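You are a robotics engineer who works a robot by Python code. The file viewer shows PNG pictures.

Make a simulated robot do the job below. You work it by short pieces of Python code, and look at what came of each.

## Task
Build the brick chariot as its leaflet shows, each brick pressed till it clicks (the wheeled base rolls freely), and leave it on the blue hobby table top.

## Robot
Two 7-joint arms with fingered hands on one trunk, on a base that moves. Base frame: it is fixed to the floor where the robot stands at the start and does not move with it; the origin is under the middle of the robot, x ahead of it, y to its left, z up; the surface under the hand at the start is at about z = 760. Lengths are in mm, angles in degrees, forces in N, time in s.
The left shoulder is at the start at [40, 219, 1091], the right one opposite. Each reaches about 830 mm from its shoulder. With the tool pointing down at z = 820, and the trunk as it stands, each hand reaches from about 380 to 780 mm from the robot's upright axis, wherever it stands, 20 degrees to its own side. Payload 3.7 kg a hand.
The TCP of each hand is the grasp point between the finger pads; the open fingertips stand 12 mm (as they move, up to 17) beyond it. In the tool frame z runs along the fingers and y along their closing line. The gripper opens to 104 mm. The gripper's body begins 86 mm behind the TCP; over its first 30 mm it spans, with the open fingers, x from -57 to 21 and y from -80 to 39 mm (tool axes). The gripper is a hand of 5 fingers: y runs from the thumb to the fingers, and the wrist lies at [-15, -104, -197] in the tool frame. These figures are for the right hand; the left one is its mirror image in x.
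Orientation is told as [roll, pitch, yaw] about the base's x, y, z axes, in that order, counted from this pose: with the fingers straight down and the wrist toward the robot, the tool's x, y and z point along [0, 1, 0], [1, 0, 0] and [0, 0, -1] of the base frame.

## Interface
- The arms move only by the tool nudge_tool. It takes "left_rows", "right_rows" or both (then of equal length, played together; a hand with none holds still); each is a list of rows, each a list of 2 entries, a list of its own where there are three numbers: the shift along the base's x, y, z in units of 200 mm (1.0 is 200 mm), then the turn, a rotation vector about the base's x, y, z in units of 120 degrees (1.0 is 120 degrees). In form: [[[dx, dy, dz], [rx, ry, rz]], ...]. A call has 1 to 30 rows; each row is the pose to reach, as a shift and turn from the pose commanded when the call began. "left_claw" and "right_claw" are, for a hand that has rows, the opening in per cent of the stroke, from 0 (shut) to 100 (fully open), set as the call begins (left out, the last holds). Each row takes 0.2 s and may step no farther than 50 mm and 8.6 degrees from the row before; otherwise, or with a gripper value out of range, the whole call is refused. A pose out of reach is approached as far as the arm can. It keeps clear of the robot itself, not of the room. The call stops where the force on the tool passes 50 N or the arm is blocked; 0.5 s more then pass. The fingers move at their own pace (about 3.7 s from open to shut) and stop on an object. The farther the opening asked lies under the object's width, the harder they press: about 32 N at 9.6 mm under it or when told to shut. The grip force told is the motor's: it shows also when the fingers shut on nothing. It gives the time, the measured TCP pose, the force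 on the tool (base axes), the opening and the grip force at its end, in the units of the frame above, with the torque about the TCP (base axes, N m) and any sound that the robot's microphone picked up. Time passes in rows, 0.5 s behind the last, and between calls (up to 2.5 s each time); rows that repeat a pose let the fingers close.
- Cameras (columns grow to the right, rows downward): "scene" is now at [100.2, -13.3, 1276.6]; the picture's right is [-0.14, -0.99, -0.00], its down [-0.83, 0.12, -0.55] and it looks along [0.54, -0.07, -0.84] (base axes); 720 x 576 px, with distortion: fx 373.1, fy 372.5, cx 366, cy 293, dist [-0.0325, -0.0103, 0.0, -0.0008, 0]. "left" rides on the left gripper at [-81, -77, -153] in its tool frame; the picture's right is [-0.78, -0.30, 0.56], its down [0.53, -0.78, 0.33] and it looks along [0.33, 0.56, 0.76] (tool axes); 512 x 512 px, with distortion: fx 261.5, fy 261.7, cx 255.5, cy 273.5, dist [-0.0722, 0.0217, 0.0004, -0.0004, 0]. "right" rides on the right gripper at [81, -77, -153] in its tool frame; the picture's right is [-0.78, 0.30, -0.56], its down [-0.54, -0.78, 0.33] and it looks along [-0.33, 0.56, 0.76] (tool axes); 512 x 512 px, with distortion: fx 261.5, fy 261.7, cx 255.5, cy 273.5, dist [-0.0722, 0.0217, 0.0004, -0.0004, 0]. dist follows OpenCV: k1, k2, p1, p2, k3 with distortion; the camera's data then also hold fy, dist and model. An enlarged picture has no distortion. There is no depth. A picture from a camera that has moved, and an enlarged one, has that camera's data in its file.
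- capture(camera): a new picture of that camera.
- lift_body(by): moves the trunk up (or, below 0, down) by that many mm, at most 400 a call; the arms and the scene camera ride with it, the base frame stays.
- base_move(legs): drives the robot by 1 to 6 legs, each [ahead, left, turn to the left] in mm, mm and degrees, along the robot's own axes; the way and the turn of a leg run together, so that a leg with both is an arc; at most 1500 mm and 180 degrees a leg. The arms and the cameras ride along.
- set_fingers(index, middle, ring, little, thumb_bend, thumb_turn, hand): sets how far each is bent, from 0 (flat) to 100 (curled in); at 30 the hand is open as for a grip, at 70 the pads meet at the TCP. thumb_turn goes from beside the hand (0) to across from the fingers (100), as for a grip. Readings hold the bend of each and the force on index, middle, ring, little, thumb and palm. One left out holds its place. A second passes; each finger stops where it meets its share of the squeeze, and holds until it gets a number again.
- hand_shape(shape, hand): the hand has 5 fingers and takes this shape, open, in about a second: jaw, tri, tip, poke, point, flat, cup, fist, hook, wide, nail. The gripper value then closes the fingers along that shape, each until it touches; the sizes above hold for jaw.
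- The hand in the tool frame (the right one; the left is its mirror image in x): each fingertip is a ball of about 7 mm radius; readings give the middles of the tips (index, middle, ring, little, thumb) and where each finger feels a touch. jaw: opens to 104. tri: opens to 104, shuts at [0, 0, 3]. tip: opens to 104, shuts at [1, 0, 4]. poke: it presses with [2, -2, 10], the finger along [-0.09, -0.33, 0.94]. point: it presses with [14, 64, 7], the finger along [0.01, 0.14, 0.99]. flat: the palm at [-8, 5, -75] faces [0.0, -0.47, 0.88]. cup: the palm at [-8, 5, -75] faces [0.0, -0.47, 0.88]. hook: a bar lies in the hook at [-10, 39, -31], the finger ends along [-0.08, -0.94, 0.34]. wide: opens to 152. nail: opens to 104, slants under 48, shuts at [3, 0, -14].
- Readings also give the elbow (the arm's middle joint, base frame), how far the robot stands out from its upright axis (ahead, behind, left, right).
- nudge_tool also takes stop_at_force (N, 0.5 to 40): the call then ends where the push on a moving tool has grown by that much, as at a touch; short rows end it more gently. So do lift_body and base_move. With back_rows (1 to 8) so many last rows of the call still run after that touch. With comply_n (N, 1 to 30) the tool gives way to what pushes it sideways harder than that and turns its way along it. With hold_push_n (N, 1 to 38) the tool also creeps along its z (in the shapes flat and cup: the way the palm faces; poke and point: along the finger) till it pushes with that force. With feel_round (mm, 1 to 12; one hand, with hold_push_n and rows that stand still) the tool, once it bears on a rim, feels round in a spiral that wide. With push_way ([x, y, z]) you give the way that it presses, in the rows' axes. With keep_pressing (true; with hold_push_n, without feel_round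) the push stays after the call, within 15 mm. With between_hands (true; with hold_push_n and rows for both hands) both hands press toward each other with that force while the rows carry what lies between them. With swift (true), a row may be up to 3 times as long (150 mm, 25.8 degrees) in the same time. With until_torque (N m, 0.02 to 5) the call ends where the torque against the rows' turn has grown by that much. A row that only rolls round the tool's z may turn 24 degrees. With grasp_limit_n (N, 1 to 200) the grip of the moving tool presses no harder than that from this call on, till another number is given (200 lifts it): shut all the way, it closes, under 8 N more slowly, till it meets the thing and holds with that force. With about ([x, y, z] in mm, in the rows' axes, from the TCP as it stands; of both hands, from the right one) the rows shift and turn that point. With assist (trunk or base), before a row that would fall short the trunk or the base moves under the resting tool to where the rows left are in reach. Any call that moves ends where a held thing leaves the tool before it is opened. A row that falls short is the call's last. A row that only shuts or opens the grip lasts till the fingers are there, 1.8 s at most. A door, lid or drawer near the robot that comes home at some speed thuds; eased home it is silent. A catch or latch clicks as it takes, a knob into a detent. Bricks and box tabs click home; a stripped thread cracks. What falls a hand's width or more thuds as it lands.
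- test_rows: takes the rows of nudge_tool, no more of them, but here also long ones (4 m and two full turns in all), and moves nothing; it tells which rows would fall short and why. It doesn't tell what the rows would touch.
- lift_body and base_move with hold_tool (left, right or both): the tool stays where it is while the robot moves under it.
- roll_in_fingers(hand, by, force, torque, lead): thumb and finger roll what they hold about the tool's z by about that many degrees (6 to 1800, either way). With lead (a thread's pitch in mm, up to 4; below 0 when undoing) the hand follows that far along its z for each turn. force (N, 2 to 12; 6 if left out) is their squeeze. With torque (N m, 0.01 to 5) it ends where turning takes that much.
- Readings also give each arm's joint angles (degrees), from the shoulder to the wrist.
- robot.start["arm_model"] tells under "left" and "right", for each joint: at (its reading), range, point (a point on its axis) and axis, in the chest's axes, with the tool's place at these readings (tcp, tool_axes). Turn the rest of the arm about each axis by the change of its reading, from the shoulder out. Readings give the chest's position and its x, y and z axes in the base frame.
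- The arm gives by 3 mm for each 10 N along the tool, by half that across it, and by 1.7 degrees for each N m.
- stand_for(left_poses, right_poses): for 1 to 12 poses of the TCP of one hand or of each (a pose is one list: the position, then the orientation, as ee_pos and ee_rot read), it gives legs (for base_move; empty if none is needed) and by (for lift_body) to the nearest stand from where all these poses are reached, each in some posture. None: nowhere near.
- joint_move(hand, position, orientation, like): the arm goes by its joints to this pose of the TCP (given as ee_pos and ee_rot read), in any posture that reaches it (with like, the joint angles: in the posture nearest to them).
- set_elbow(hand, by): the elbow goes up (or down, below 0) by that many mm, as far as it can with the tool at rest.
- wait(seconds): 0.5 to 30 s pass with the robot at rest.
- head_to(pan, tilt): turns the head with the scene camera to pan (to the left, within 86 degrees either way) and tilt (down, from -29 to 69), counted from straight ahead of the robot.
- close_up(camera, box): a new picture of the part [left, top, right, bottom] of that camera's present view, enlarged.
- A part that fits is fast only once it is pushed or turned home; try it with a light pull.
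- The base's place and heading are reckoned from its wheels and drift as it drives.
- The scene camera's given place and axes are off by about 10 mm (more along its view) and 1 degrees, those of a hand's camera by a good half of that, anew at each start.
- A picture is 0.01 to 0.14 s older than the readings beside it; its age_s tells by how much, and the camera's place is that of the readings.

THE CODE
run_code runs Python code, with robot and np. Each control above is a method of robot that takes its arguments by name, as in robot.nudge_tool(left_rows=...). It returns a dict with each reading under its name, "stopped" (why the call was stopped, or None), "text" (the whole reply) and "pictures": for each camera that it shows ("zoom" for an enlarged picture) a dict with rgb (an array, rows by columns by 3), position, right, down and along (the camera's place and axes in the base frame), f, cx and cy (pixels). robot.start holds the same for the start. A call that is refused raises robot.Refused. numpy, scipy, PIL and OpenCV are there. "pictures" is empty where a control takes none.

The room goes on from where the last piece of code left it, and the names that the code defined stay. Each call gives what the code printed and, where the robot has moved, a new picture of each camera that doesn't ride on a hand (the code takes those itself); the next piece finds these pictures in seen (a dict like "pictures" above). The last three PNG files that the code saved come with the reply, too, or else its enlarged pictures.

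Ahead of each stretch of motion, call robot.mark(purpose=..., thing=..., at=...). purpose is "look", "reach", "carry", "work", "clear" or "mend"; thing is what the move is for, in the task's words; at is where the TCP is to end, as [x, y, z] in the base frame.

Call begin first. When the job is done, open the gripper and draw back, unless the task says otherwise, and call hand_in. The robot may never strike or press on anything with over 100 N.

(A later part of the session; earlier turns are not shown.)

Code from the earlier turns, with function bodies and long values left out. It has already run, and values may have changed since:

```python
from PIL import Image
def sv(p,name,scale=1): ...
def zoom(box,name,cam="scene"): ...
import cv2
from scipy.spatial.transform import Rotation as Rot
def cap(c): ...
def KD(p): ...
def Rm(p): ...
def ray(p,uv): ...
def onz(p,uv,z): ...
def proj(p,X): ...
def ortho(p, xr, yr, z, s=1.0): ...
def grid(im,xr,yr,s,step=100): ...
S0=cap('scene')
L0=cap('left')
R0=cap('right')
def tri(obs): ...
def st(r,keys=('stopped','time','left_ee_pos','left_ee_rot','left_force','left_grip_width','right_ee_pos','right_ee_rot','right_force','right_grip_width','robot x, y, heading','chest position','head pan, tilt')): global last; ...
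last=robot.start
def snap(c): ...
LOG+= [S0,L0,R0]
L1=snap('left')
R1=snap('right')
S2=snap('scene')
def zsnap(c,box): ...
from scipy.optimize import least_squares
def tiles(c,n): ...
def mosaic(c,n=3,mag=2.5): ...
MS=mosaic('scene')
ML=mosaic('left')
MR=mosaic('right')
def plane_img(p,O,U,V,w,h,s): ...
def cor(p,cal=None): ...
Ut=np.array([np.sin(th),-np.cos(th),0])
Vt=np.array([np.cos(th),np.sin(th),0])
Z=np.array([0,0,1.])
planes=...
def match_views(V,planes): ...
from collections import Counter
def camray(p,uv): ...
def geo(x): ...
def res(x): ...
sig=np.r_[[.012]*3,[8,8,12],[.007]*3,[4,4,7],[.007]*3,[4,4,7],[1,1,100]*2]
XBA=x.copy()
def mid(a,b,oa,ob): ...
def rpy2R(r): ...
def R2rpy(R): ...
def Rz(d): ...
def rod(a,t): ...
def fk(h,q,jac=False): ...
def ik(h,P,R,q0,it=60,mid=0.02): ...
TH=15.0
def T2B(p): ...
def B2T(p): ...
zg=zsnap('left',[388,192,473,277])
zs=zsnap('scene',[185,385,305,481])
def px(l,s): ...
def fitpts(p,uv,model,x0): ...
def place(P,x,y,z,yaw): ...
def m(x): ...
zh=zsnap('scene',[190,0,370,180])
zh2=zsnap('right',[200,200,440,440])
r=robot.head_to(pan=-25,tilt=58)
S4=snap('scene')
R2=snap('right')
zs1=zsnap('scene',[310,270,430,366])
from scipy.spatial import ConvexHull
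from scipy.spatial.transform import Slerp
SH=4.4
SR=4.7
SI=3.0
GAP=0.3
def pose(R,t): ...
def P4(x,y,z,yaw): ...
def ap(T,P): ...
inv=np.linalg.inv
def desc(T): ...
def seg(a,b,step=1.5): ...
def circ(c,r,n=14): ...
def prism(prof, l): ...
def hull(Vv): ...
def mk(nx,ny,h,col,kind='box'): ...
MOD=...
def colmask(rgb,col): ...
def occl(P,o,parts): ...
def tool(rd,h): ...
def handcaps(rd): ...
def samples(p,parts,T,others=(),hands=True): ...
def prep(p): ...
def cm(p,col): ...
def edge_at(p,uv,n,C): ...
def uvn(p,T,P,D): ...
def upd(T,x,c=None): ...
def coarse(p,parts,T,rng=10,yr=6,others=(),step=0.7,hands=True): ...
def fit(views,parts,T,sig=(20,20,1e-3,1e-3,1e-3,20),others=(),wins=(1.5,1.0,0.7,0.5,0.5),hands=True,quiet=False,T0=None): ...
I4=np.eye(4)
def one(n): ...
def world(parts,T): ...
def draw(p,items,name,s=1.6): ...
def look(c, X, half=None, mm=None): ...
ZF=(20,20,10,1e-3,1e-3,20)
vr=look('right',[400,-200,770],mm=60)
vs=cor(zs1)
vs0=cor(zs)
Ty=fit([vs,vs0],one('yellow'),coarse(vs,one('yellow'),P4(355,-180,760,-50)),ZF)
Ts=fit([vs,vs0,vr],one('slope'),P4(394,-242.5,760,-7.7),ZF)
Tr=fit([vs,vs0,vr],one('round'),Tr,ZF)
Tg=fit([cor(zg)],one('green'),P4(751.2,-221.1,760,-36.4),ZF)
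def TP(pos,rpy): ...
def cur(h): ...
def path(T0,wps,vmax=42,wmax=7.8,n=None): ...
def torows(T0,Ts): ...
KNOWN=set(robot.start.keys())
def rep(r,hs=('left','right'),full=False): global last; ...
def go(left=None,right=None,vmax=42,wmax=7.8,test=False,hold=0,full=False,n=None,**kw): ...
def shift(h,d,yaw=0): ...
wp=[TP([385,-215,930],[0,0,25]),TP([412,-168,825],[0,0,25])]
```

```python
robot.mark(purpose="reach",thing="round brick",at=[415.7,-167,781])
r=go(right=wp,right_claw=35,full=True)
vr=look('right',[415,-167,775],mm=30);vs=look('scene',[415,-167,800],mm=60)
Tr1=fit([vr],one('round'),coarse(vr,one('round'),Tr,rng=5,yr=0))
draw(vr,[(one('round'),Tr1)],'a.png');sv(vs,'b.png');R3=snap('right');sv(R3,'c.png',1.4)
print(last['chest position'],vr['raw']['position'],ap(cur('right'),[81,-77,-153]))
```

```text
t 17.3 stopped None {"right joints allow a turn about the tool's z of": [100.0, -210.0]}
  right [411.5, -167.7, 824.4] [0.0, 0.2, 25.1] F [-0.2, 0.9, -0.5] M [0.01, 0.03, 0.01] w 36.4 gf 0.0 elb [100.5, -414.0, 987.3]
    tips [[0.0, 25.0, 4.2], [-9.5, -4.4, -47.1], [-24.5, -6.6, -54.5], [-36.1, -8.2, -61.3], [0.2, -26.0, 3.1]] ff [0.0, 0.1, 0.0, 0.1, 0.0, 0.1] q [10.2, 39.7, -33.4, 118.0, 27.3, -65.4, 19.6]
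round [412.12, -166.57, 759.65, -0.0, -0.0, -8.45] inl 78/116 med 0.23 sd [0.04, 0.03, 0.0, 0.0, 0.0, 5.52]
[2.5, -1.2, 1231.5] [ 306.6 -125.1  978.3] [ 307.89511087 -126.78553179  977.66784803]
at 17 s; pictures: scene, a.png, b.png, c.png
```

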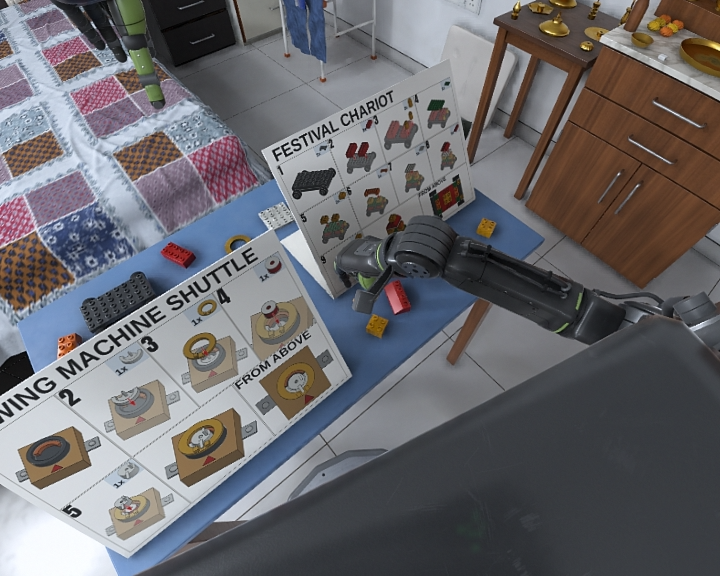

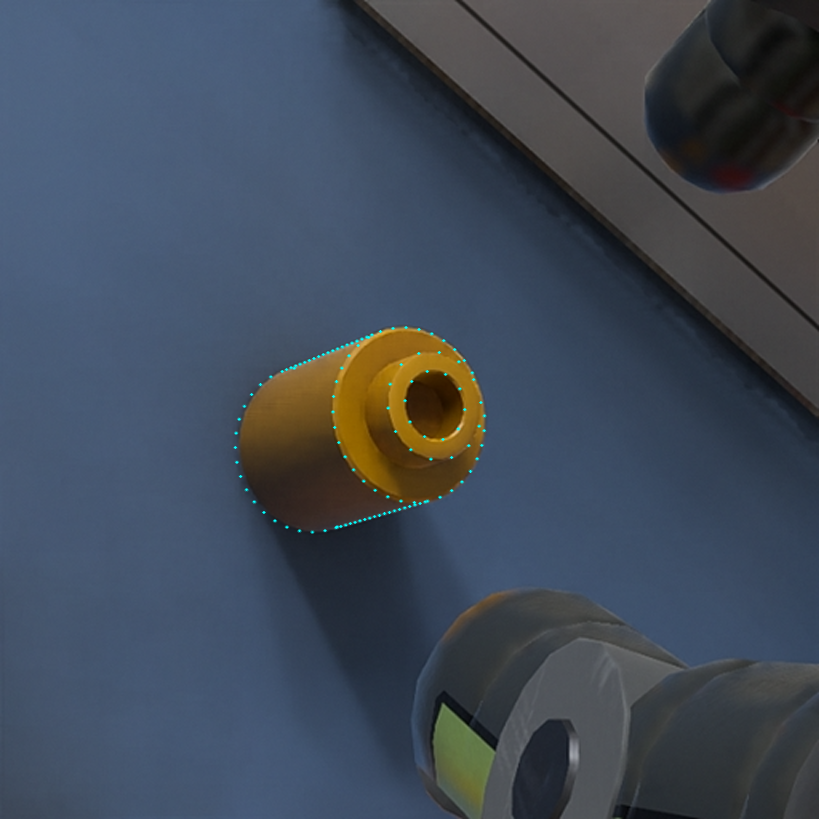

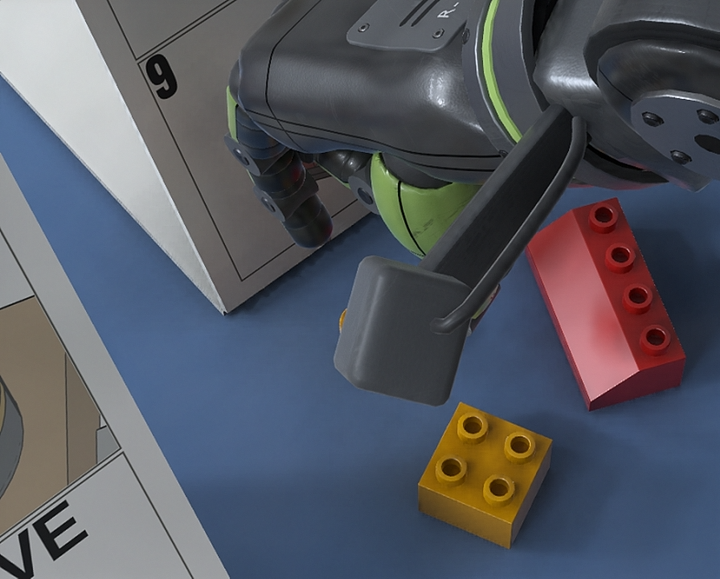

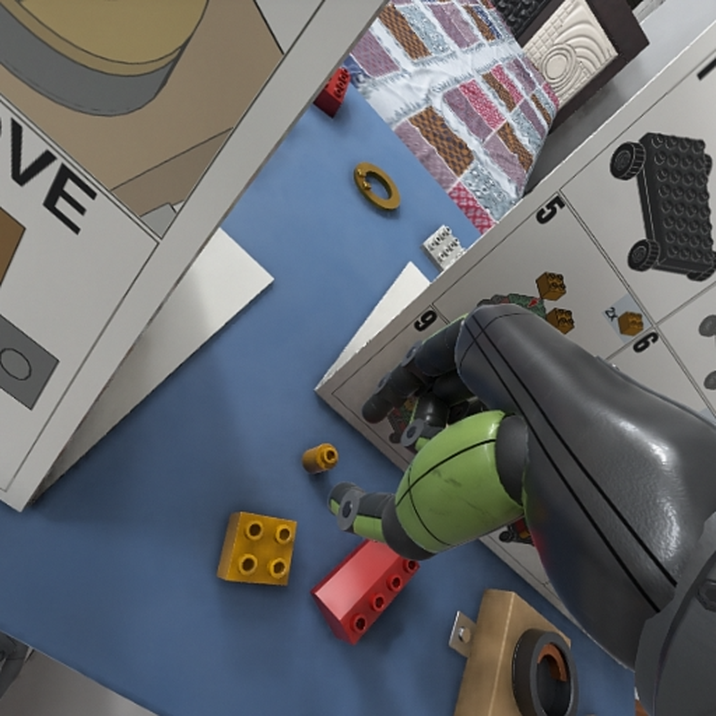

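```python
for p in (R0,R1,R2,R3,L0,L1,ML):
    T=tool(p['rd'],p['cam']);print(p['cam'],ap(inv(T),p['position']).round(2),(T[:3,:3].T@p['along']).round(4),(T[:3,:3].T@p['right']).round(4))
def drawtips(p,h,name,s=2,r=7):
    im=cv2.resize(p['rgb'],None,fx=s,fy=s,interpolation=cv2.INTER_CUBIC);im=(255*(im/255.)**0.7).astype(np.uint8);T=tool(p['rd'],h)
    for c in ap(T,p['rd'][h+'_fingertips']):
        d=c-p['position'];d/=np.linalg.norm(d);a=np.cross(d,[0,0,1]);a/=np.linalg.norm(a);b=np.cross(d,a);t=np.arange(40)*np.pi/20
        for u in (proj(p,np.r_[[c],c+r*(np.cos(t)[:,None]*a+np.sin(t)[:,None]*b)])+.5)*s-.5: cv2.circle(im,(int(u[0]*16),int(u[1]*16)),18,(0,255,255),-1,cv2.LINE_AA,4)
    Image.fromarray(im).save(name)
vt=look('right',cur('right')[:3,3],mm=36);drawtips(vt,'right','a.png')
drawtips(cor(zh2),'right','b.png');drawtips(cor(zh),'right','c.png',1.5)
vy=look('right',Ty[:3,3]+[0,0,10],mm=35)
Ty1=fit([vy],one('yellow'),coarse(vy,one('yellow'),P4(354,-180,760,-50.2),rng=6,yr=2),(20,20,20,5,5,5))
```

```text
right [  81.07  -76.4  -153.16] [-0.3353  0.5547  0.7614] [-0.7755  0.2962 -0.5575]
right [  81.77  -76.6  -153.46] [-0.3331  0.5537  0.7631] [-0.7762  0.2984 -0.5553]
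right [  80.87  -76.6  -153.06] [-0.3334  0.553   0.7635] [-0.7763  0.2985 -0.5552]
right [  83.08  -77.46 -153.63] [-0.335   0.555   0.7614] [-0.7744  0.2982 -0.558 ]
left [ -81.1   -76.44 -152.64] [0.3324 0.5549 0.7627] [-0.7754 -0.2995  0.5558]
left [ -81.81  -74.94 -151.24] [0.3339 0.5555 0.7616] [-0.7754 -0.2976  0.557 ]
left [ -80.7   -75.74 -151.74] [0.3331 0.5558 0.7617] [-0.7753 -0.2983  0.5567]
yellow [351.93, -180.0, 758.58, 0.02, -0.58, -50.56] inl 200/222 med 0.29 sd [0.07, 0.08, 0.21, 0.18, 0.18, 0.12]
at 17 s; pictures: a.png, b.png, c.png
```

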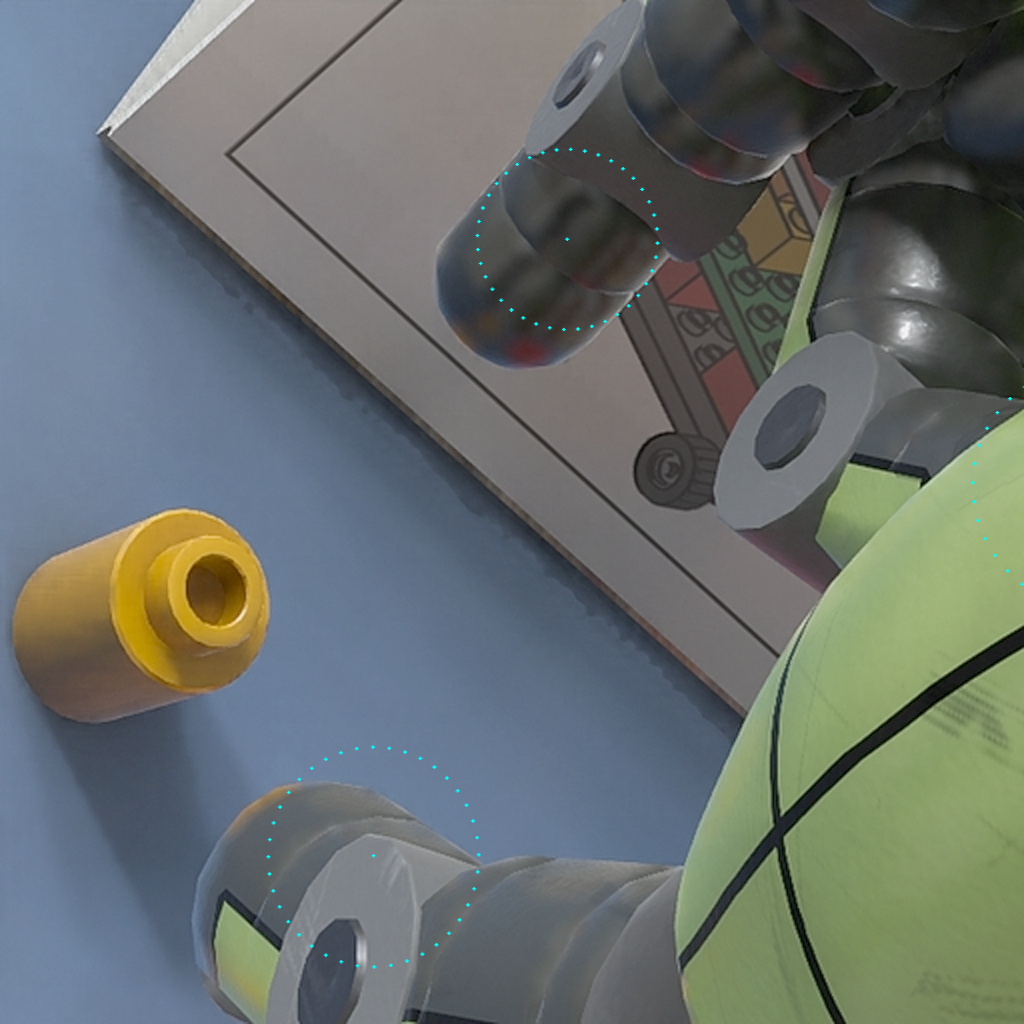

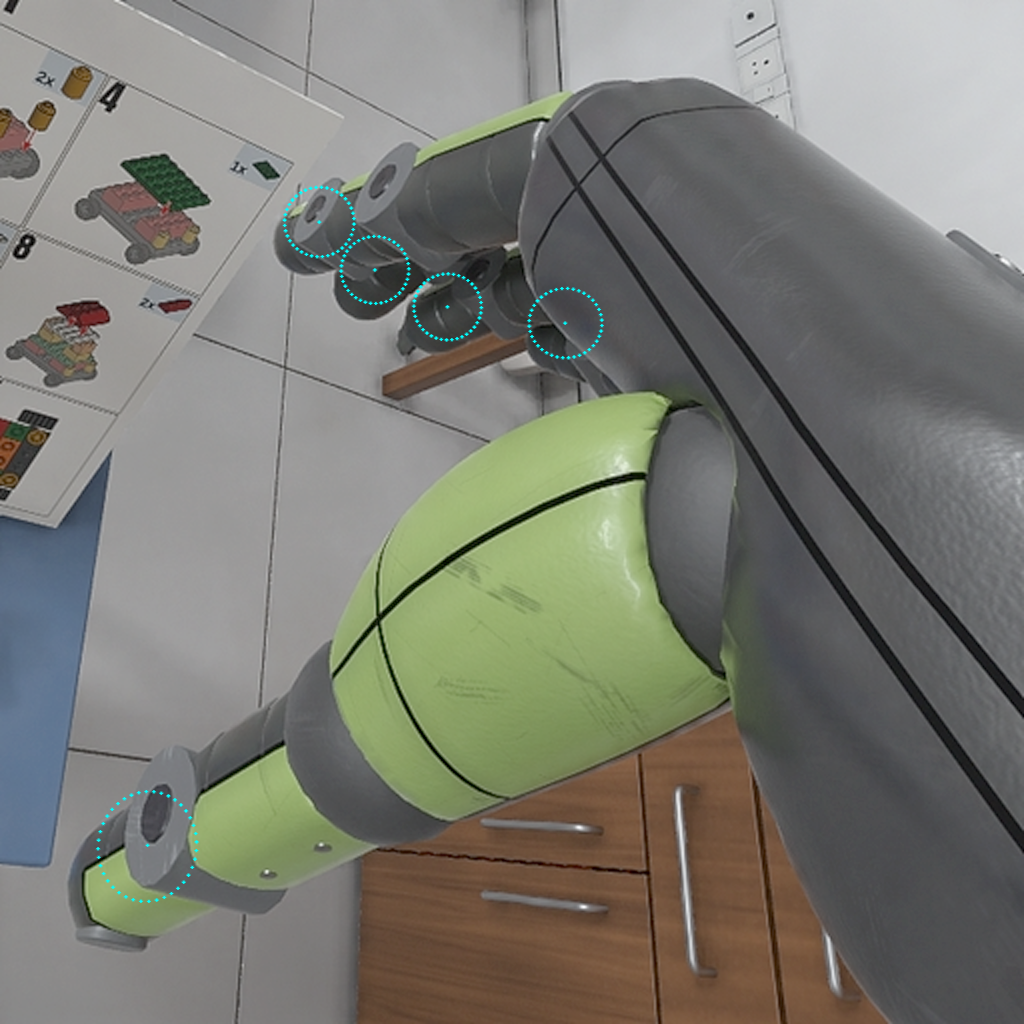

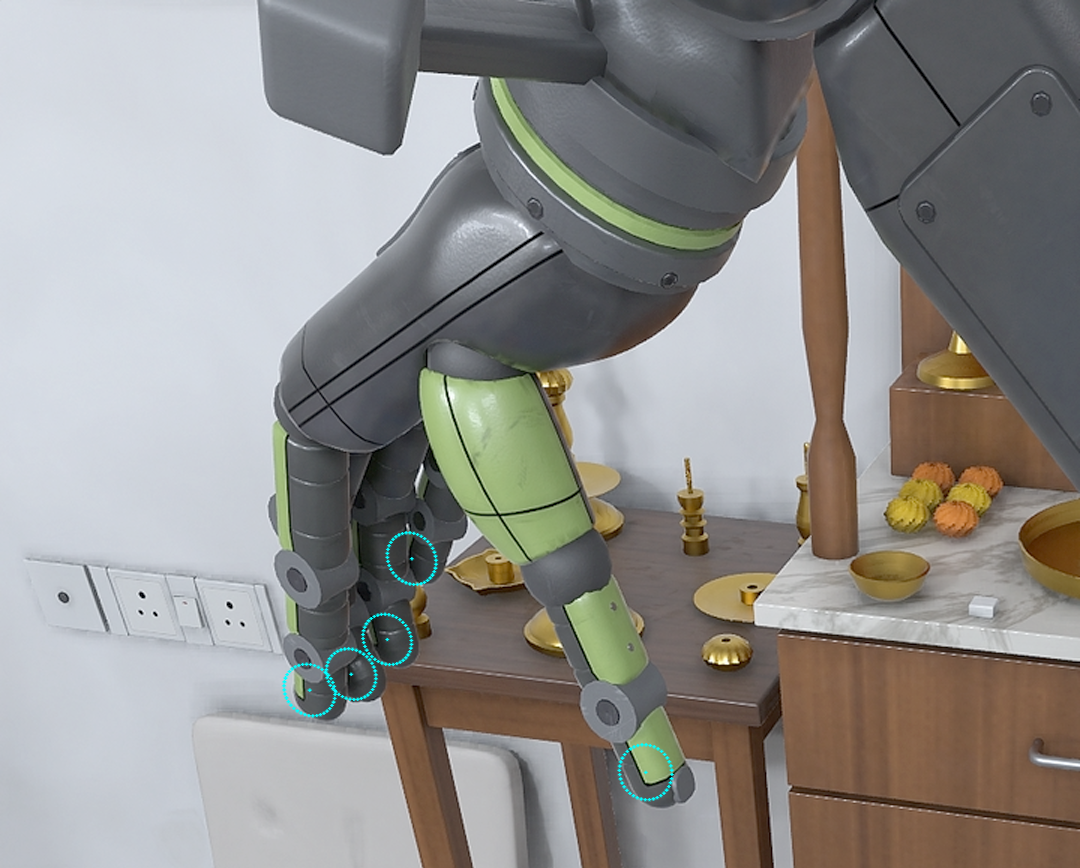

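```python
rr=robot.capture(camera='right');print(rr.keys(),rr['text'][:200],rr['pictures']['right']['position'])
tipobs=[]
def addtips(p,h,uv,idx):
    X=ap(tool(p['rd'],h),p['rd'][h+'_fingertips'])[idx]
    q=dict(p)
    if p['cam']==h:   # rigid nominal mount
        s=1 if h=='right' else -1;X=ap(pose(Rm(p)@NOM[h][:3,:3].T,np.array(p['position'])-Rm(p)@NOM[h][:3,:3].T@NOM[h][:3,3]),p['rd'][h+'_fingertips'])[idx]
    tipobs.append((q,X,uv))
def nomc(s):
    al=np.array([-0.3335*s,0.5548,0.7622]);ri=np.array([-0.7754,0.2982*s,-0.5566*s]);return pose(Rm(dict(right=ri,down=np.cross(al,ri),along=al)),[81.0*s,-76.4,-152.9])
NOM={'right':nomc(1),'left':nomc(-1)}
addtips(vt['raw'],'right',px([(527,277),(307,895)],2),[0,4])
addtips(zh2,'right',px([(310,239),(367,286),(440,318),(120,872)],2),[0,1,2,4])
addtips(zh,'right',px([(321,695),(361,677),(397,642),(421,560),(658,781)],1.5),[0,1,2,3,4])
MR3=mosaic('right')
dn=-(Vt*np.sin(np.radians(30))+Z*np.cos(np.radians(30)))
planes[0]=(np.array([589,-93,1025.])-Ut*40-dn*40,Ut,dn,520,400,1.5);planes[1]=(np.array([324,344,1024.])-Ut*40-dn*40,Ut,dn,520,400,1.5)
V=[S0,S4,S2,L0,R0,MS,ML,MR,MR3]
M=match_views([cor(p) for p in V],planes)
rs=np.random.RandomState(0);cnt=Counter((m[0],m[1],m[4]) for m in M);M=[m for m in M if rs.rand()<40/cnt[(m[0],m[1],m[4])]]
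print(len(M),Counter((m[0],m[1]) for m in M))
I=np.array([m[0] for m in M]);J=np.array([m[1] for m in M]);PL=np.array([m[4] for m in M])
A=np.array([camray(V[m[0]],m[2])[0] for m in M]);B=np.array([camray(V[m[1]],m[3])[0] for m in M])
def geo(x):
    cal={'scene':x[:6],'left':x[6:12],'right':x[12:18]}
    C=[cor(p,{p['cam']:cal[p['cam']]+x[24+6*i:30+6*i]}) for i,p in enumerate(V)]; Rs=np.array([Rm(c) for c in C]); Os=np.array([c['position'] for c in C])
    a=np.einsum('nij,nj->ni',Rs[I],A); b=np.einsum('nij,nj->ni',Rs[J],B)
    return a,b,Os[I],Os[J]
def tres(x):
    cal={'scene':x[:6],'left':x[6:12],'right':x[12:18]};o=[]
    for p,X,uv in tipobs:
        q=cor(p,cal);o.append(((proj(q,X)-uv)*(((X-q['position'])@q['along'])/q['f'])[:,None]).ravel())
    return np.concatenate(o)
sig2=np.r_[sig,([0.001]*3+[0.5]*3)*len(V)]
x=np.r_[XBA[:18],np.zeros(6+6*len(V))]
def runba(x):
    for fs in (5,2,1):
        for it in range(3):
            w=0.5/np.sqrt(1+(res(x)/fs)**2)**1.5
            s=least_squares(lambda x:np.r_[res(x)*w,x/sig2,tres(x)/0.5],x,x_scale=sig2); x=s.x
    cov=np.sqrt(np.diag(np.linalg.inv(s.jac.T@s.jac)));print(np.median(abs(res(x))),tres(x).round(1))
    for k in range(3): print(np.degrees(x[6*k:6*k+3]).round(2),x[6*k+3:6*k+6].round(1),'+-',np.degrees(cov[6*k:6*k+3]).round(2),cov[6*k+3:6*k+6].round(1))
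    print((x[24:]/sig2[24:]).reshape(-1,6).round(1));return x
x=runba(x);CAL={'scene':x[:6].copy(),'left':x[6:12].copy(),'right':x[12:18].copy()}
zl1=zsnap('left',[170,215,260,305]);zl2=zsnap('left',[230,365,320,455])
drawtips(cor(zl1),'left','a.png');drawtips(cor(zl2),'left','b.png');drawtips(cor(vt['raw']),'right','c.png')
```

```text
dict_keys(['stopped', 'text', 'taken', 'pictures']) taken [ 306.6 -125.1  978.3]
4361 Counter({(1, 5): 280, (0, 1): 278, (1, 2): 232, (4, 7): 221, (5, 7): 207, (0, 2): 200, (0, 5): 193, (3, 6): 177, (6, 7): 156, (1, 3): 144, (1, 4): 144, (1, 6): 140, (1, 7): 132, (3, 7): 121, (6, 8): 121, (0, 7): 110, (0, 4): 104, (0, 6): 99, (2, 5): 99, (7, 8): 95, (0, 3): 94, (3, 4): 92, (4, 6): 91, (0, 8): 89, (1, 8): 86, (5, 6): 84, (5, 8): 83, (3, 5): 76, (4, 5): 74, (4, 8): 72, (2, 8): 60, (3, 8): 58, (2, 3): 50, (2, 6): 48, (2, 7): 45, (2, 4): 6})
0.1591860979225313 [-0.2 -0.5  0.4  0.4 -0.3 -0.2 -0.4 -0.  -0.4  1.1  0.7 -0.  -0.3 -0.5
  0.1  0.2  0.1  0.3  0.3  0.7 -0.9 -1.1]
[-1.25  0.03  0.21] [-0.7  9.6  9.1] +- [0.05 0.03 0.04] [0.3 0.4 0.5]
[-0.01  0.66  0.1 ] [ 0.8 -0.8  3.5] +- [0.06 0.06 0.07] [0.6 0.6 0.7]
[-0.02 -0.23 -0.28] [-2.6  1.6  4.5] +- [0.05 0.05 0.06] [0.3 0.3 0.7]
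[[-0.4  0.5  0.1  0.3  0.8 -0.2]
 [-0.6  0.3  0.1  0.8  0.2 -0. ]
 [-0.1  0.   0.5  0.1  0.3  0.2]
 [ 0.4 -0.1 -0.1 -0.8  0.6  1.2]
 [-0.3 -0.5 -0.4 -0.7  0.5 -1. ]
 [ 0.2  0.2 -0.3  0.  -0.2  0.4]
 [-0.4  0.3  0.1  0.8 -0.7 -1.2]
 [ 0.6  0.6  0.1  0.4 -1.  -0.1]
 [ 0.4  0.3  0.3  0.5 -1.   0.8]]
at 17 s; pictures: a.png, b.png, c.png
```

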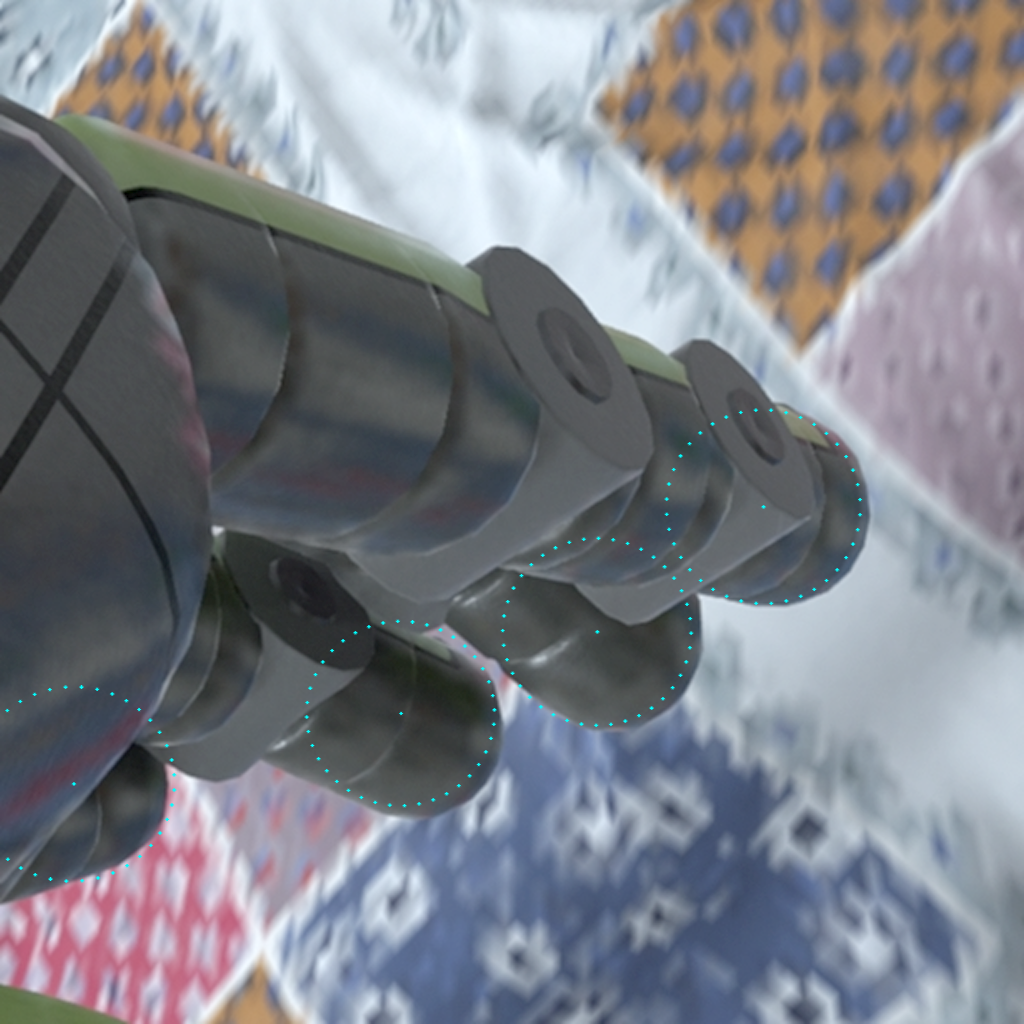

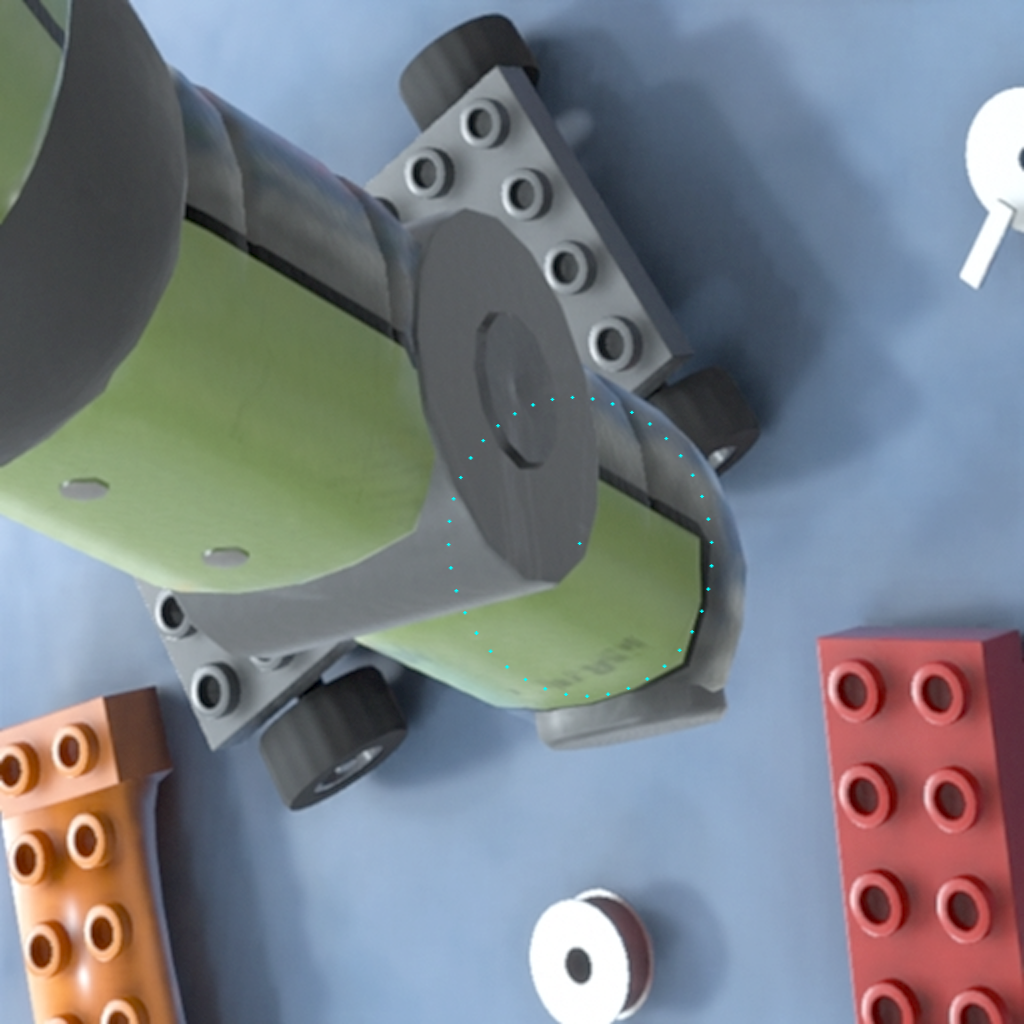

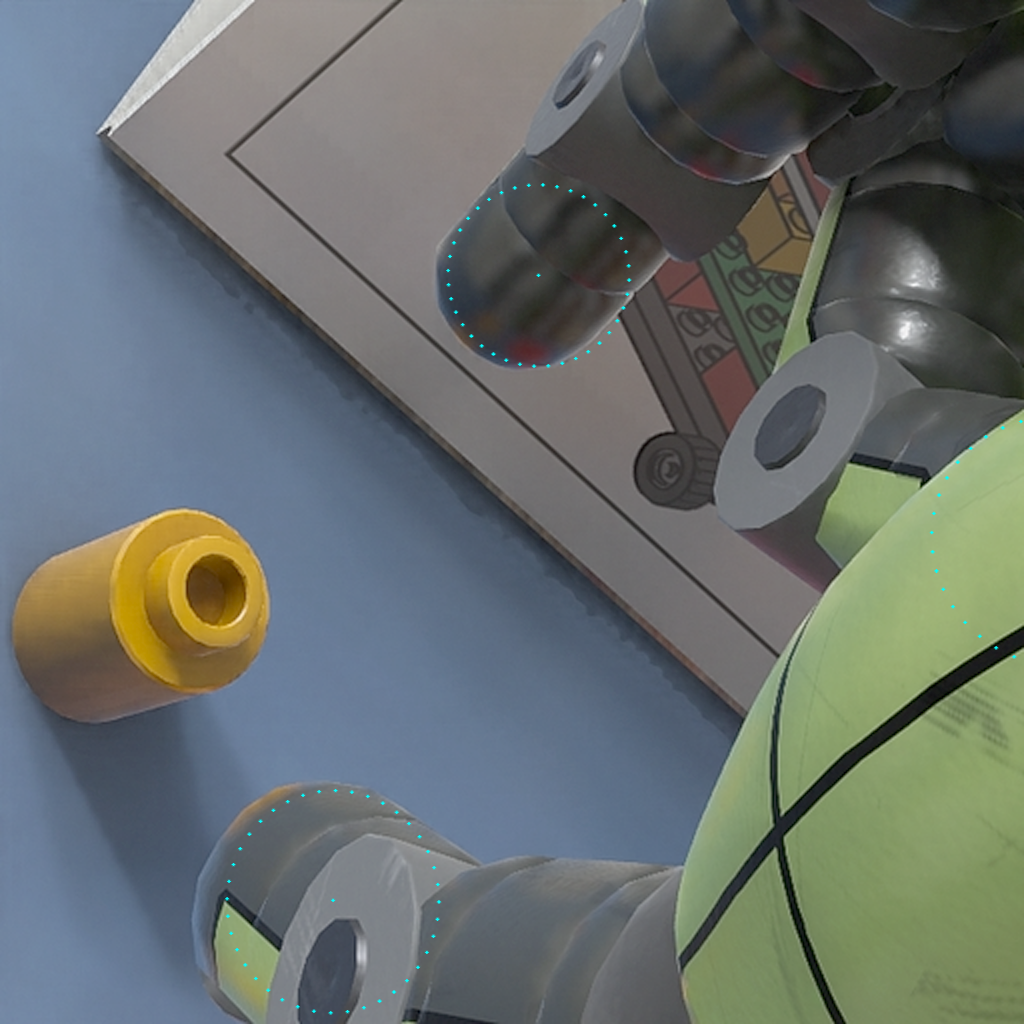

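```python
addtips(zl1,'left',px([(771,504),(606,634),(407,722)],2),[0,1,2]);addtips(zl2,'left',px([(598,556)],2),[4])
x=runba(x);CAL={'scene':x[:6].copy(),'left':x[6:12].copy(),'right':x[12:18].copy()};XBA=x.copy()
def sync():
    # settled tool poses from the hand cameras' places
    global last
    last=dict(last)
    for h in('left','right'):
        p=robot.capture(camera=h)['pictures'][h];T=pose(Rm(p),p['position'])@inv(NOM[h])
        last[h+'_ee_pos']=T[:3,3].round(2).tolist();last[h+'_ee_rot']=R2rpy(T[:3,:3]).round(2).tolist()
print(last['left_ee_pos'],last['left_ee_rot']);sync();print(last['right_ee_pos'],last['right_ee_rot'],last['left_ee_pos'],last['left_ee_rot'])
print(robot.test_rows(right_rows=[[[0,0,0],[0,0,0]]])['text'])
vr=look('right',[415,-167,775],mm=30);vy=look('right',Ty[:3,3]+[0,0,10],mm=35)
Tr1=fit([vr],one('round'),coarse(vr,one('round'),P4(412,-167,760,0),rng=5,yr=0))
for z_ in (zs1,zs): v=cor(z_);fit([v],one('round'),coarse(v,one('round'),Tr1,rng=5,yr=0));fit([v],one('yellow'),coarse(v,one('yellow'),P4(352,-180,760,-50.2),rng=6,yr=2))
Ty1=fit([vy],one('yellow'),coarse(vy,one('yellow'),P4(352,-180,760,-50.2),rng=6,yr=2),(20,20,20,5,5,5))
```

```text
0.15974773514983553 [-0.3 -0.5  0.4  0.6 -0.3 -0.3 -0.4 -0.1 -0.3  1.1  0.7  0.3 -0.3 -0.5
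  0.1  0.2  0.1  0.2  0.3  0.7 -0.8 -1.1  0.   0.6 -0.1  0.2  0.2 -0.3
 -0.5 -0.5]
[-1.25  0.03  0.21] [-0.8  9.5  9.3] +- [0.05 0.03 0.04] [0.3 0.4 0.5]
[-0.01  0.64  0.12] [ 0.5 -1.4  4.4] +- [0.06 0.06 0.06] [0.3 0.3 0.5]
[-0.03 -0.23 -0.26] [-2.6  1.6  5. ] +- [0.05 0.05 0.05] [0.2 0.3 0.5]
[[-0.4  0.4  0.1  0.2  0.9 -0. ]
 [-0.6  0.3  0.1  0.7  0.2 -0.1]
 [ 0.1 -0.   0.4  0.3  0.   0.3]
 [ 0.3  0.  -0.1 -0.3  0.8  1. ]
 [-0.3 -0.4 -0.4 -0.6  0.3 -0.8]
 [ 0.1  0.2 -0.3 -0.1 -0.1  0.2]
 [-0.4  0.4 -0.   1.2 -0.6 -1.7]
 [ 0.7  0.7  0.2  0.7 -1.3 -0.1]
 [ 0.4  0.2  0.3  0.2 -1.1  1.1]]
[589.9, 10.5, 1171.6] [0.1, 0.0, 0.1]
[409.82, -166.51, 825.31] [-0.11, 0.19, 25.1] [590.73, 10.72, 1170.53] [0.1, -0.07, 0.04]
every row is in reach
right fingertips at the last pose, as now bent (base frame): [[433.0, -157.0, 822.0], [411.0, -177.0, 873.0], [415.0, -193.0, 881.0], [419.0, -203.0, 887.0], [387.0, -178.0, 823.0]]
round [416.13, -166.03, 760.0, -0.0, -0.0, -0.61] inl 78/117 med 0.25 sd [0.05, 0.03, 0.0, 0.0, 0.0, 10.43]
round [416.81, -165.39, 760.0, -0.0, -0.0, 0.4] inl 96/119 med 0.26 sd [0.09, 0.07, 0.0, 0.0, 0.0, 6.66]
yellow [355.81, -178.93, 760.0, -0.0, -0.0, -50.04] inl 216/252 med 0.26 sd [0.05, 0.05, 0.0, 0.0, 0.0, 0.2]
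round [417.06, -165.3, 760.0, -0.0, -0.0, 1.0] inl 89/118 med 0.31 sd [0.08, 0.05, 0.0, 0.0, 0.0, 18.38]
yellow [356.09, -178.85, 760.0, 0.0, -0.0, -50.11] inl 214/252 med 0.25 sd [0.04, 0.04, 0.0, 0.0, 0.0, 0.17]
yellow [355.56, -179.72, 759.77, -0.22, -0.38, -50.21] inl 204/222 med 0.27 sd [0.07, 0.08, 0.2, 0.18, 0.19, 0.12]
at 17 s; pictures: scene, 100_zoom.png, 102_zoom.png
```

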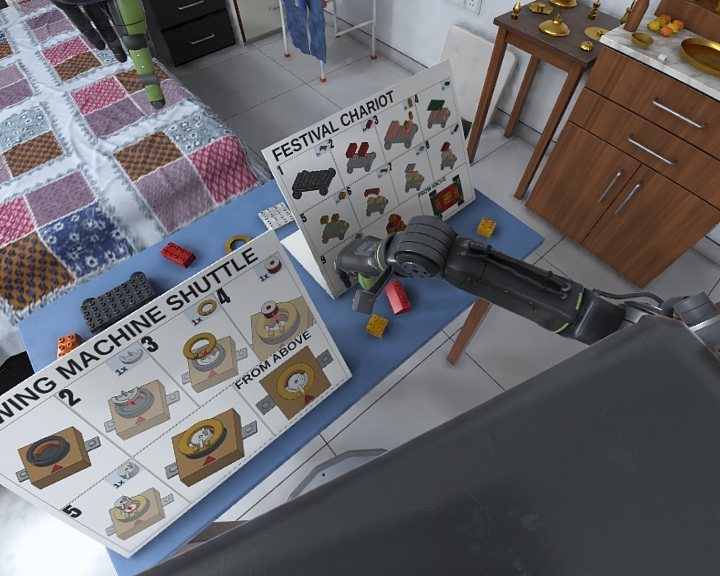

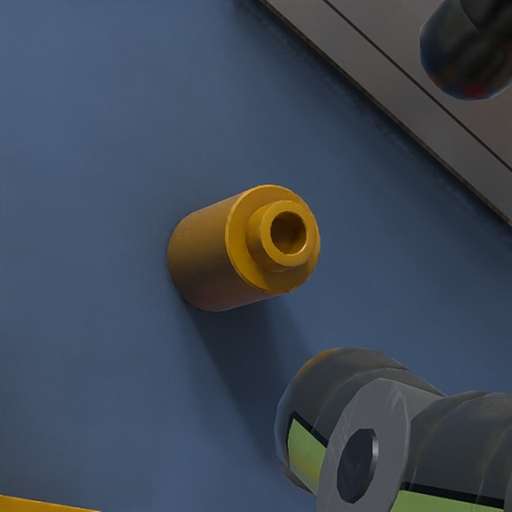

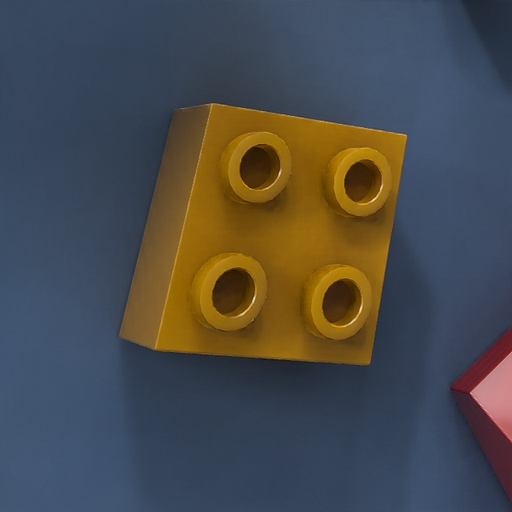

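```python
robot.mark(purpose="reach",thing="round brick",at=[416.3,-166,778.5])
r=go(right=[TP([416.3,-166,800],[0,0,25]),TP([416.3,-166,778.5],[0,0,25])],vmax=12,right_claw=25,full=True)
sync();print(last['right_ee_pos'])
vr=look('right',Tr1[:3,3]+[0,0,12],mm=30)
Tr1=fit([vr],one('round'),Tr1);print('in tool',ap(inv(cur('right')),Tr1[:3,3]).round(2));draw(vr,[(one('round'),Tr1)],'a.png')
```

```text
t 19.6 stopped None {"right joints allow a turn about the tool's z of": [100.0, -200.0]}
  right [416.1, -167.2, 779.5] [0.0, 0.2, 25.1] F [-0.2, -0.4, -1.0] M [0.0, 0.03, -0.03] w 24.7 gf 0.1 elb [93.6, -402.4, 975.2]
    tips [[0.1, 19.3, 4.0], [-9.5, -4.4, -47.1], [-24.4, -7.3, -55.9], [-36.0, -7.8, -62.1], [-0.4, -21.3, 2.9]] ff [0.0, 0.1, 0.0, 0.0, 0.0, 0.0] q [8.4, 37.4, -35.2, 110.5, 24.7, -58.1, 17.5]
[415.99, -167.35, 780.34]
round [416.54, -166.85, 760.0, -0.0, -0.0, -9.32] inl 74/112 med 0.37 sd [0.06, 0.04, 0.0, 0.0, 0.0, 1.92]
in tool [ 0.25  0.76 20.34]
at 20 s; pictures: scene, a.png
```

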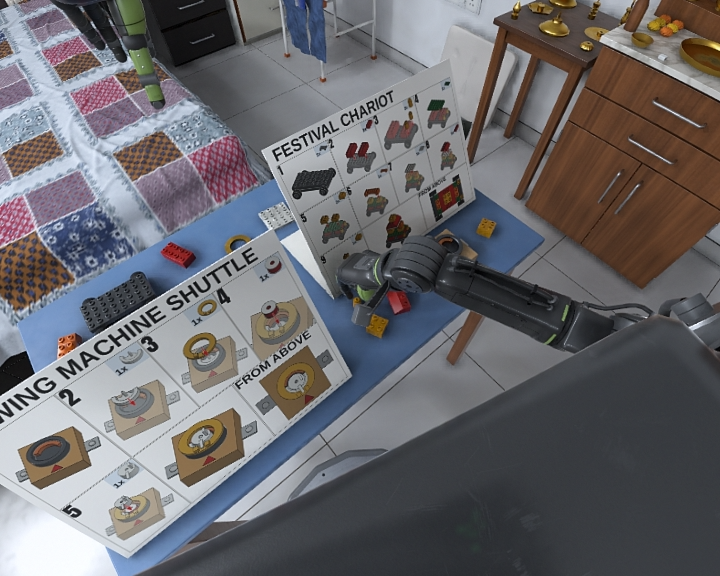

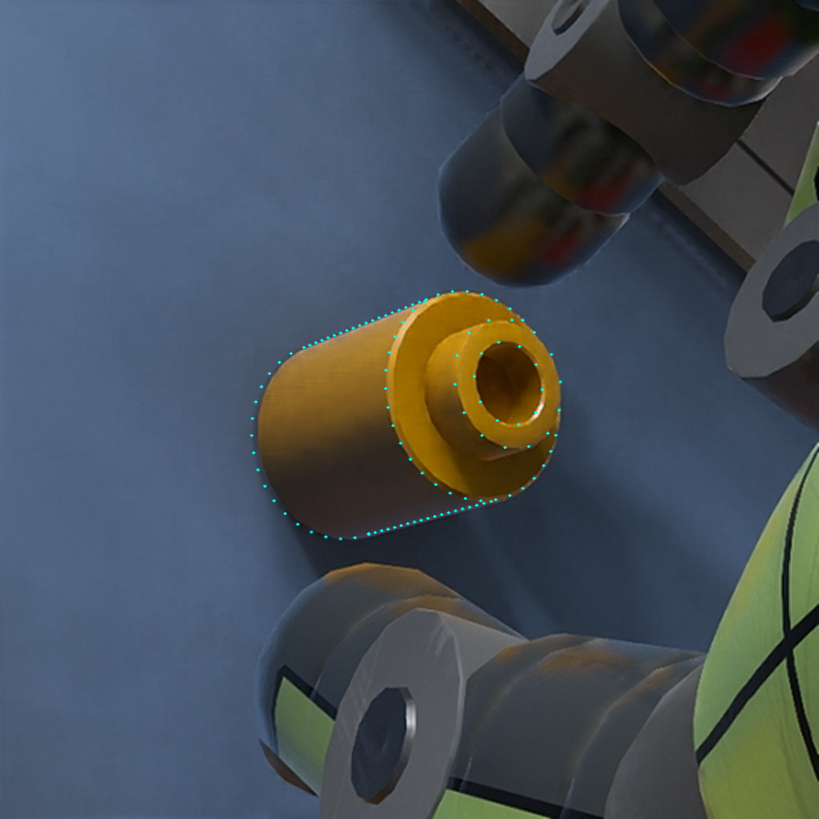

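```python
r=go(right=shift('right',[1.1,0.7,-1.7]),hold=4,right_claw=0,grasp_limit_n=20,full=True)
sync();vr=look('right',Tr1[:3,3]+[0,0,12],mm=30)
F6=(3,3,3,8,8,8)
Tr2=fit([vr],one('round'),Tr1,(3,3,1,8,8,1e-3));print('in tool',desc(inv(cur('right'))@Tr2));draw(vr,[(one('round'),Tr2)],'a.png')
```

```text
t 21.3 stopped None {'left_mean force': [-0.04, -0.12, -0.04], 'right_mean force': [0.06, -0.11, 0.27], 'right_touch': [[0.8, 6.4, 3.9], None, None, None, [-0.2, -8.2, 2.1]], "right joints allow a turn about the tool's z of": [100.0, -200.0]}
  right [418.1, -168.2, 778.8] [0.0, 0.2, 25.0] F [-0.3, 0.3, -0.6] M [-0.02, 0.0, 0.0] w 10.4 gf 20.6 elb [95.2, -401.5, 974.5]
    tips [[0.8, 9.9, 4.0], [-7.6, -2.7, -54.0], [-24.4, -7.5, -62.0], [-36.9, -6.2, -68.9], [-0.1, -14.3, 2.1]] ff [19.7, 0.1, 0.0, 0.0, 19.7, 0.0] q [8.6, 37.2, -35.2, 110.0, 24.7, -57.9, 17.3]
round [417.21, -167.3, 760.14, -0.8, -0.4, -9.32] inl 64/78 med 0.25 sd [0.34, 0.11, 0.51, 0.21, 0.34, 0.0]
in tool [-0.46, -0.87, 19.91, 179.36, 0.36, 124.44]
at 21 s; pictures: scene, a.png
```

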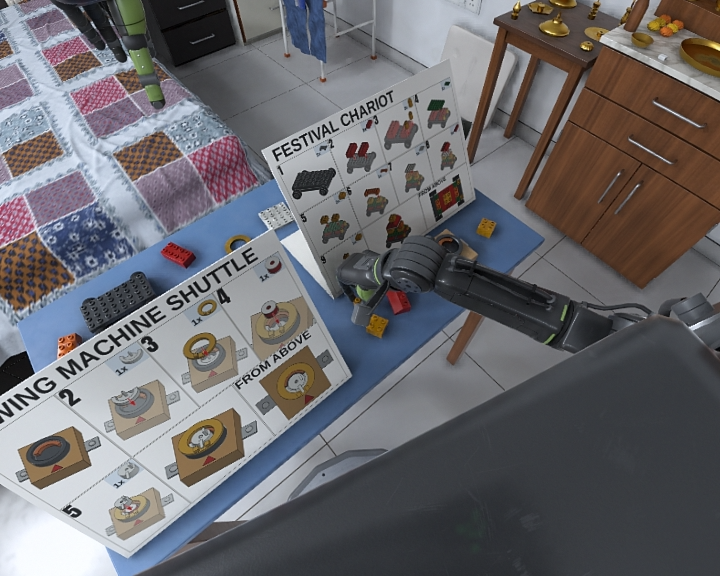

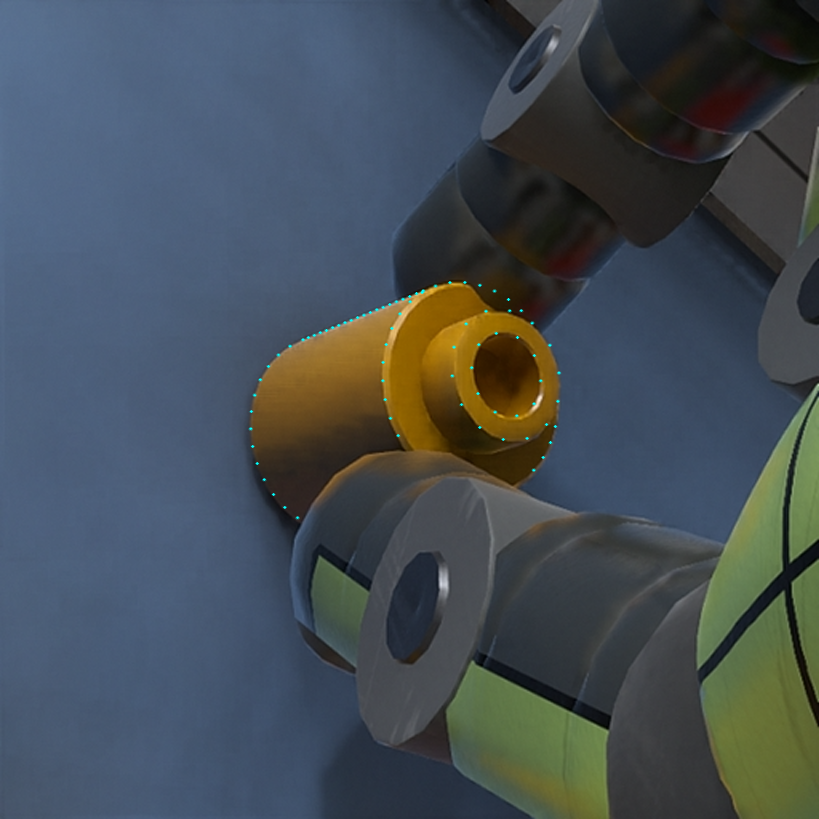

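```python
robot.mark(purpose="carry",thing="round brick",at=[400,-260,1150])
r=go(right=[shift('right',[-5,-2,45]),TP([385,-215,960],[0,0,28]),TP([400,-260,1150],[0,0,35])],full=True)
def robT():
    x_,y_,h_=last['robot x, y, heading'];p=B2T([x_,y_,0]);return np.array([p[0],p[1],h_-TH])
def legs(wps):
    c=robT();out=[]
    for w in wps:
        w=np.array(w,float);d=(np.r_[w[:2]-c[:2],0]@Rz(c[2]))[:2];a=(w[2]-c[2]+180)%360-180;t=np.radians(a)
        Vm=np.eye(2) if abs(t)<1e-4 else np.array([[np.sin(t),-(1-np.cos(t))],[1-np.cos(t),np.sin(t)]])/t
        u=np.linalg.solve(Vm,d);out.append([round(float(u[0]),1),round(float(u[1]),1),round(float(a),1)]);c=w
    return out
def simlegs(L):
    c=robT();P=[]
    for l in L:
        for i in range(40):
            c=c+np.r_[(Rz(c[2]+l[2]/80)@[l[0]/40,l[1]/40,0])[:2],l[2]/40];P.append(c)
    P=np.array(P);LG=np.array([(35,-58),(35,-903),(515,-58),(515,-903)])
    dt=np.hypot(np.maximum(np.maximum(-P[:,0],P[:,0]-550),0),np.maximum(np.maximum(P[:,1],-960-P[:,1]),0))
    print('legs',L,'min to table legs',np.linalg.norm(P[:,None,:2]-LG[None],axis=2).min(0).round(),'to top',dt.min().round(),'a',P[:,0].min().round(),P[:,0].max().round(),'b',P[:,1].min().round(),P[:,1].max().round())
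print(robT());Lg=legs([(-330,-170,-15),(-20,350,-80)]);simlegs(Lg)
```

```text
t 24.5 stopped None {'right_touch': [[0.9, 5.6, 3.4], None, None, None, [0.5, -8.6, 1.8]], "right joints allow a turn about the tool's z of": [170.0, -180.0]}
  right [400.7, -261.4, 1148.2] [0.3, -0.4, 34.8] F [-0.5, -0.5, -1.0] M [-0.01, 0.02, -0.01] w 10.4 gf 19.5 elb [182.3, -488.3, 1137.4]
    tips [[0.8, 9.9, 4.0], [-8.4, -2.5, -57.9], [-25.3, -4.0, -66.4], [-37.8, -5.2, -71.3], [-0.1, -14.3, 2.1]] ff [19.4, 0.0, 0.0, 0.0, 19.4, 0.0] q [50.5, 59.2, -13.6, 123.9, 84.7, -98.2, 13.9]
[-217.02522721 -270.96256339  -14.9       ]
legs [[-135.2, 68.4, -0.1], [-183.6, 612.2, -65.0]] min to table legs [331. 684. 673. 971.] to top 220.0 a -330.0 -20.0 b -268.0 350.0
at 25 s; pictures: scene
```

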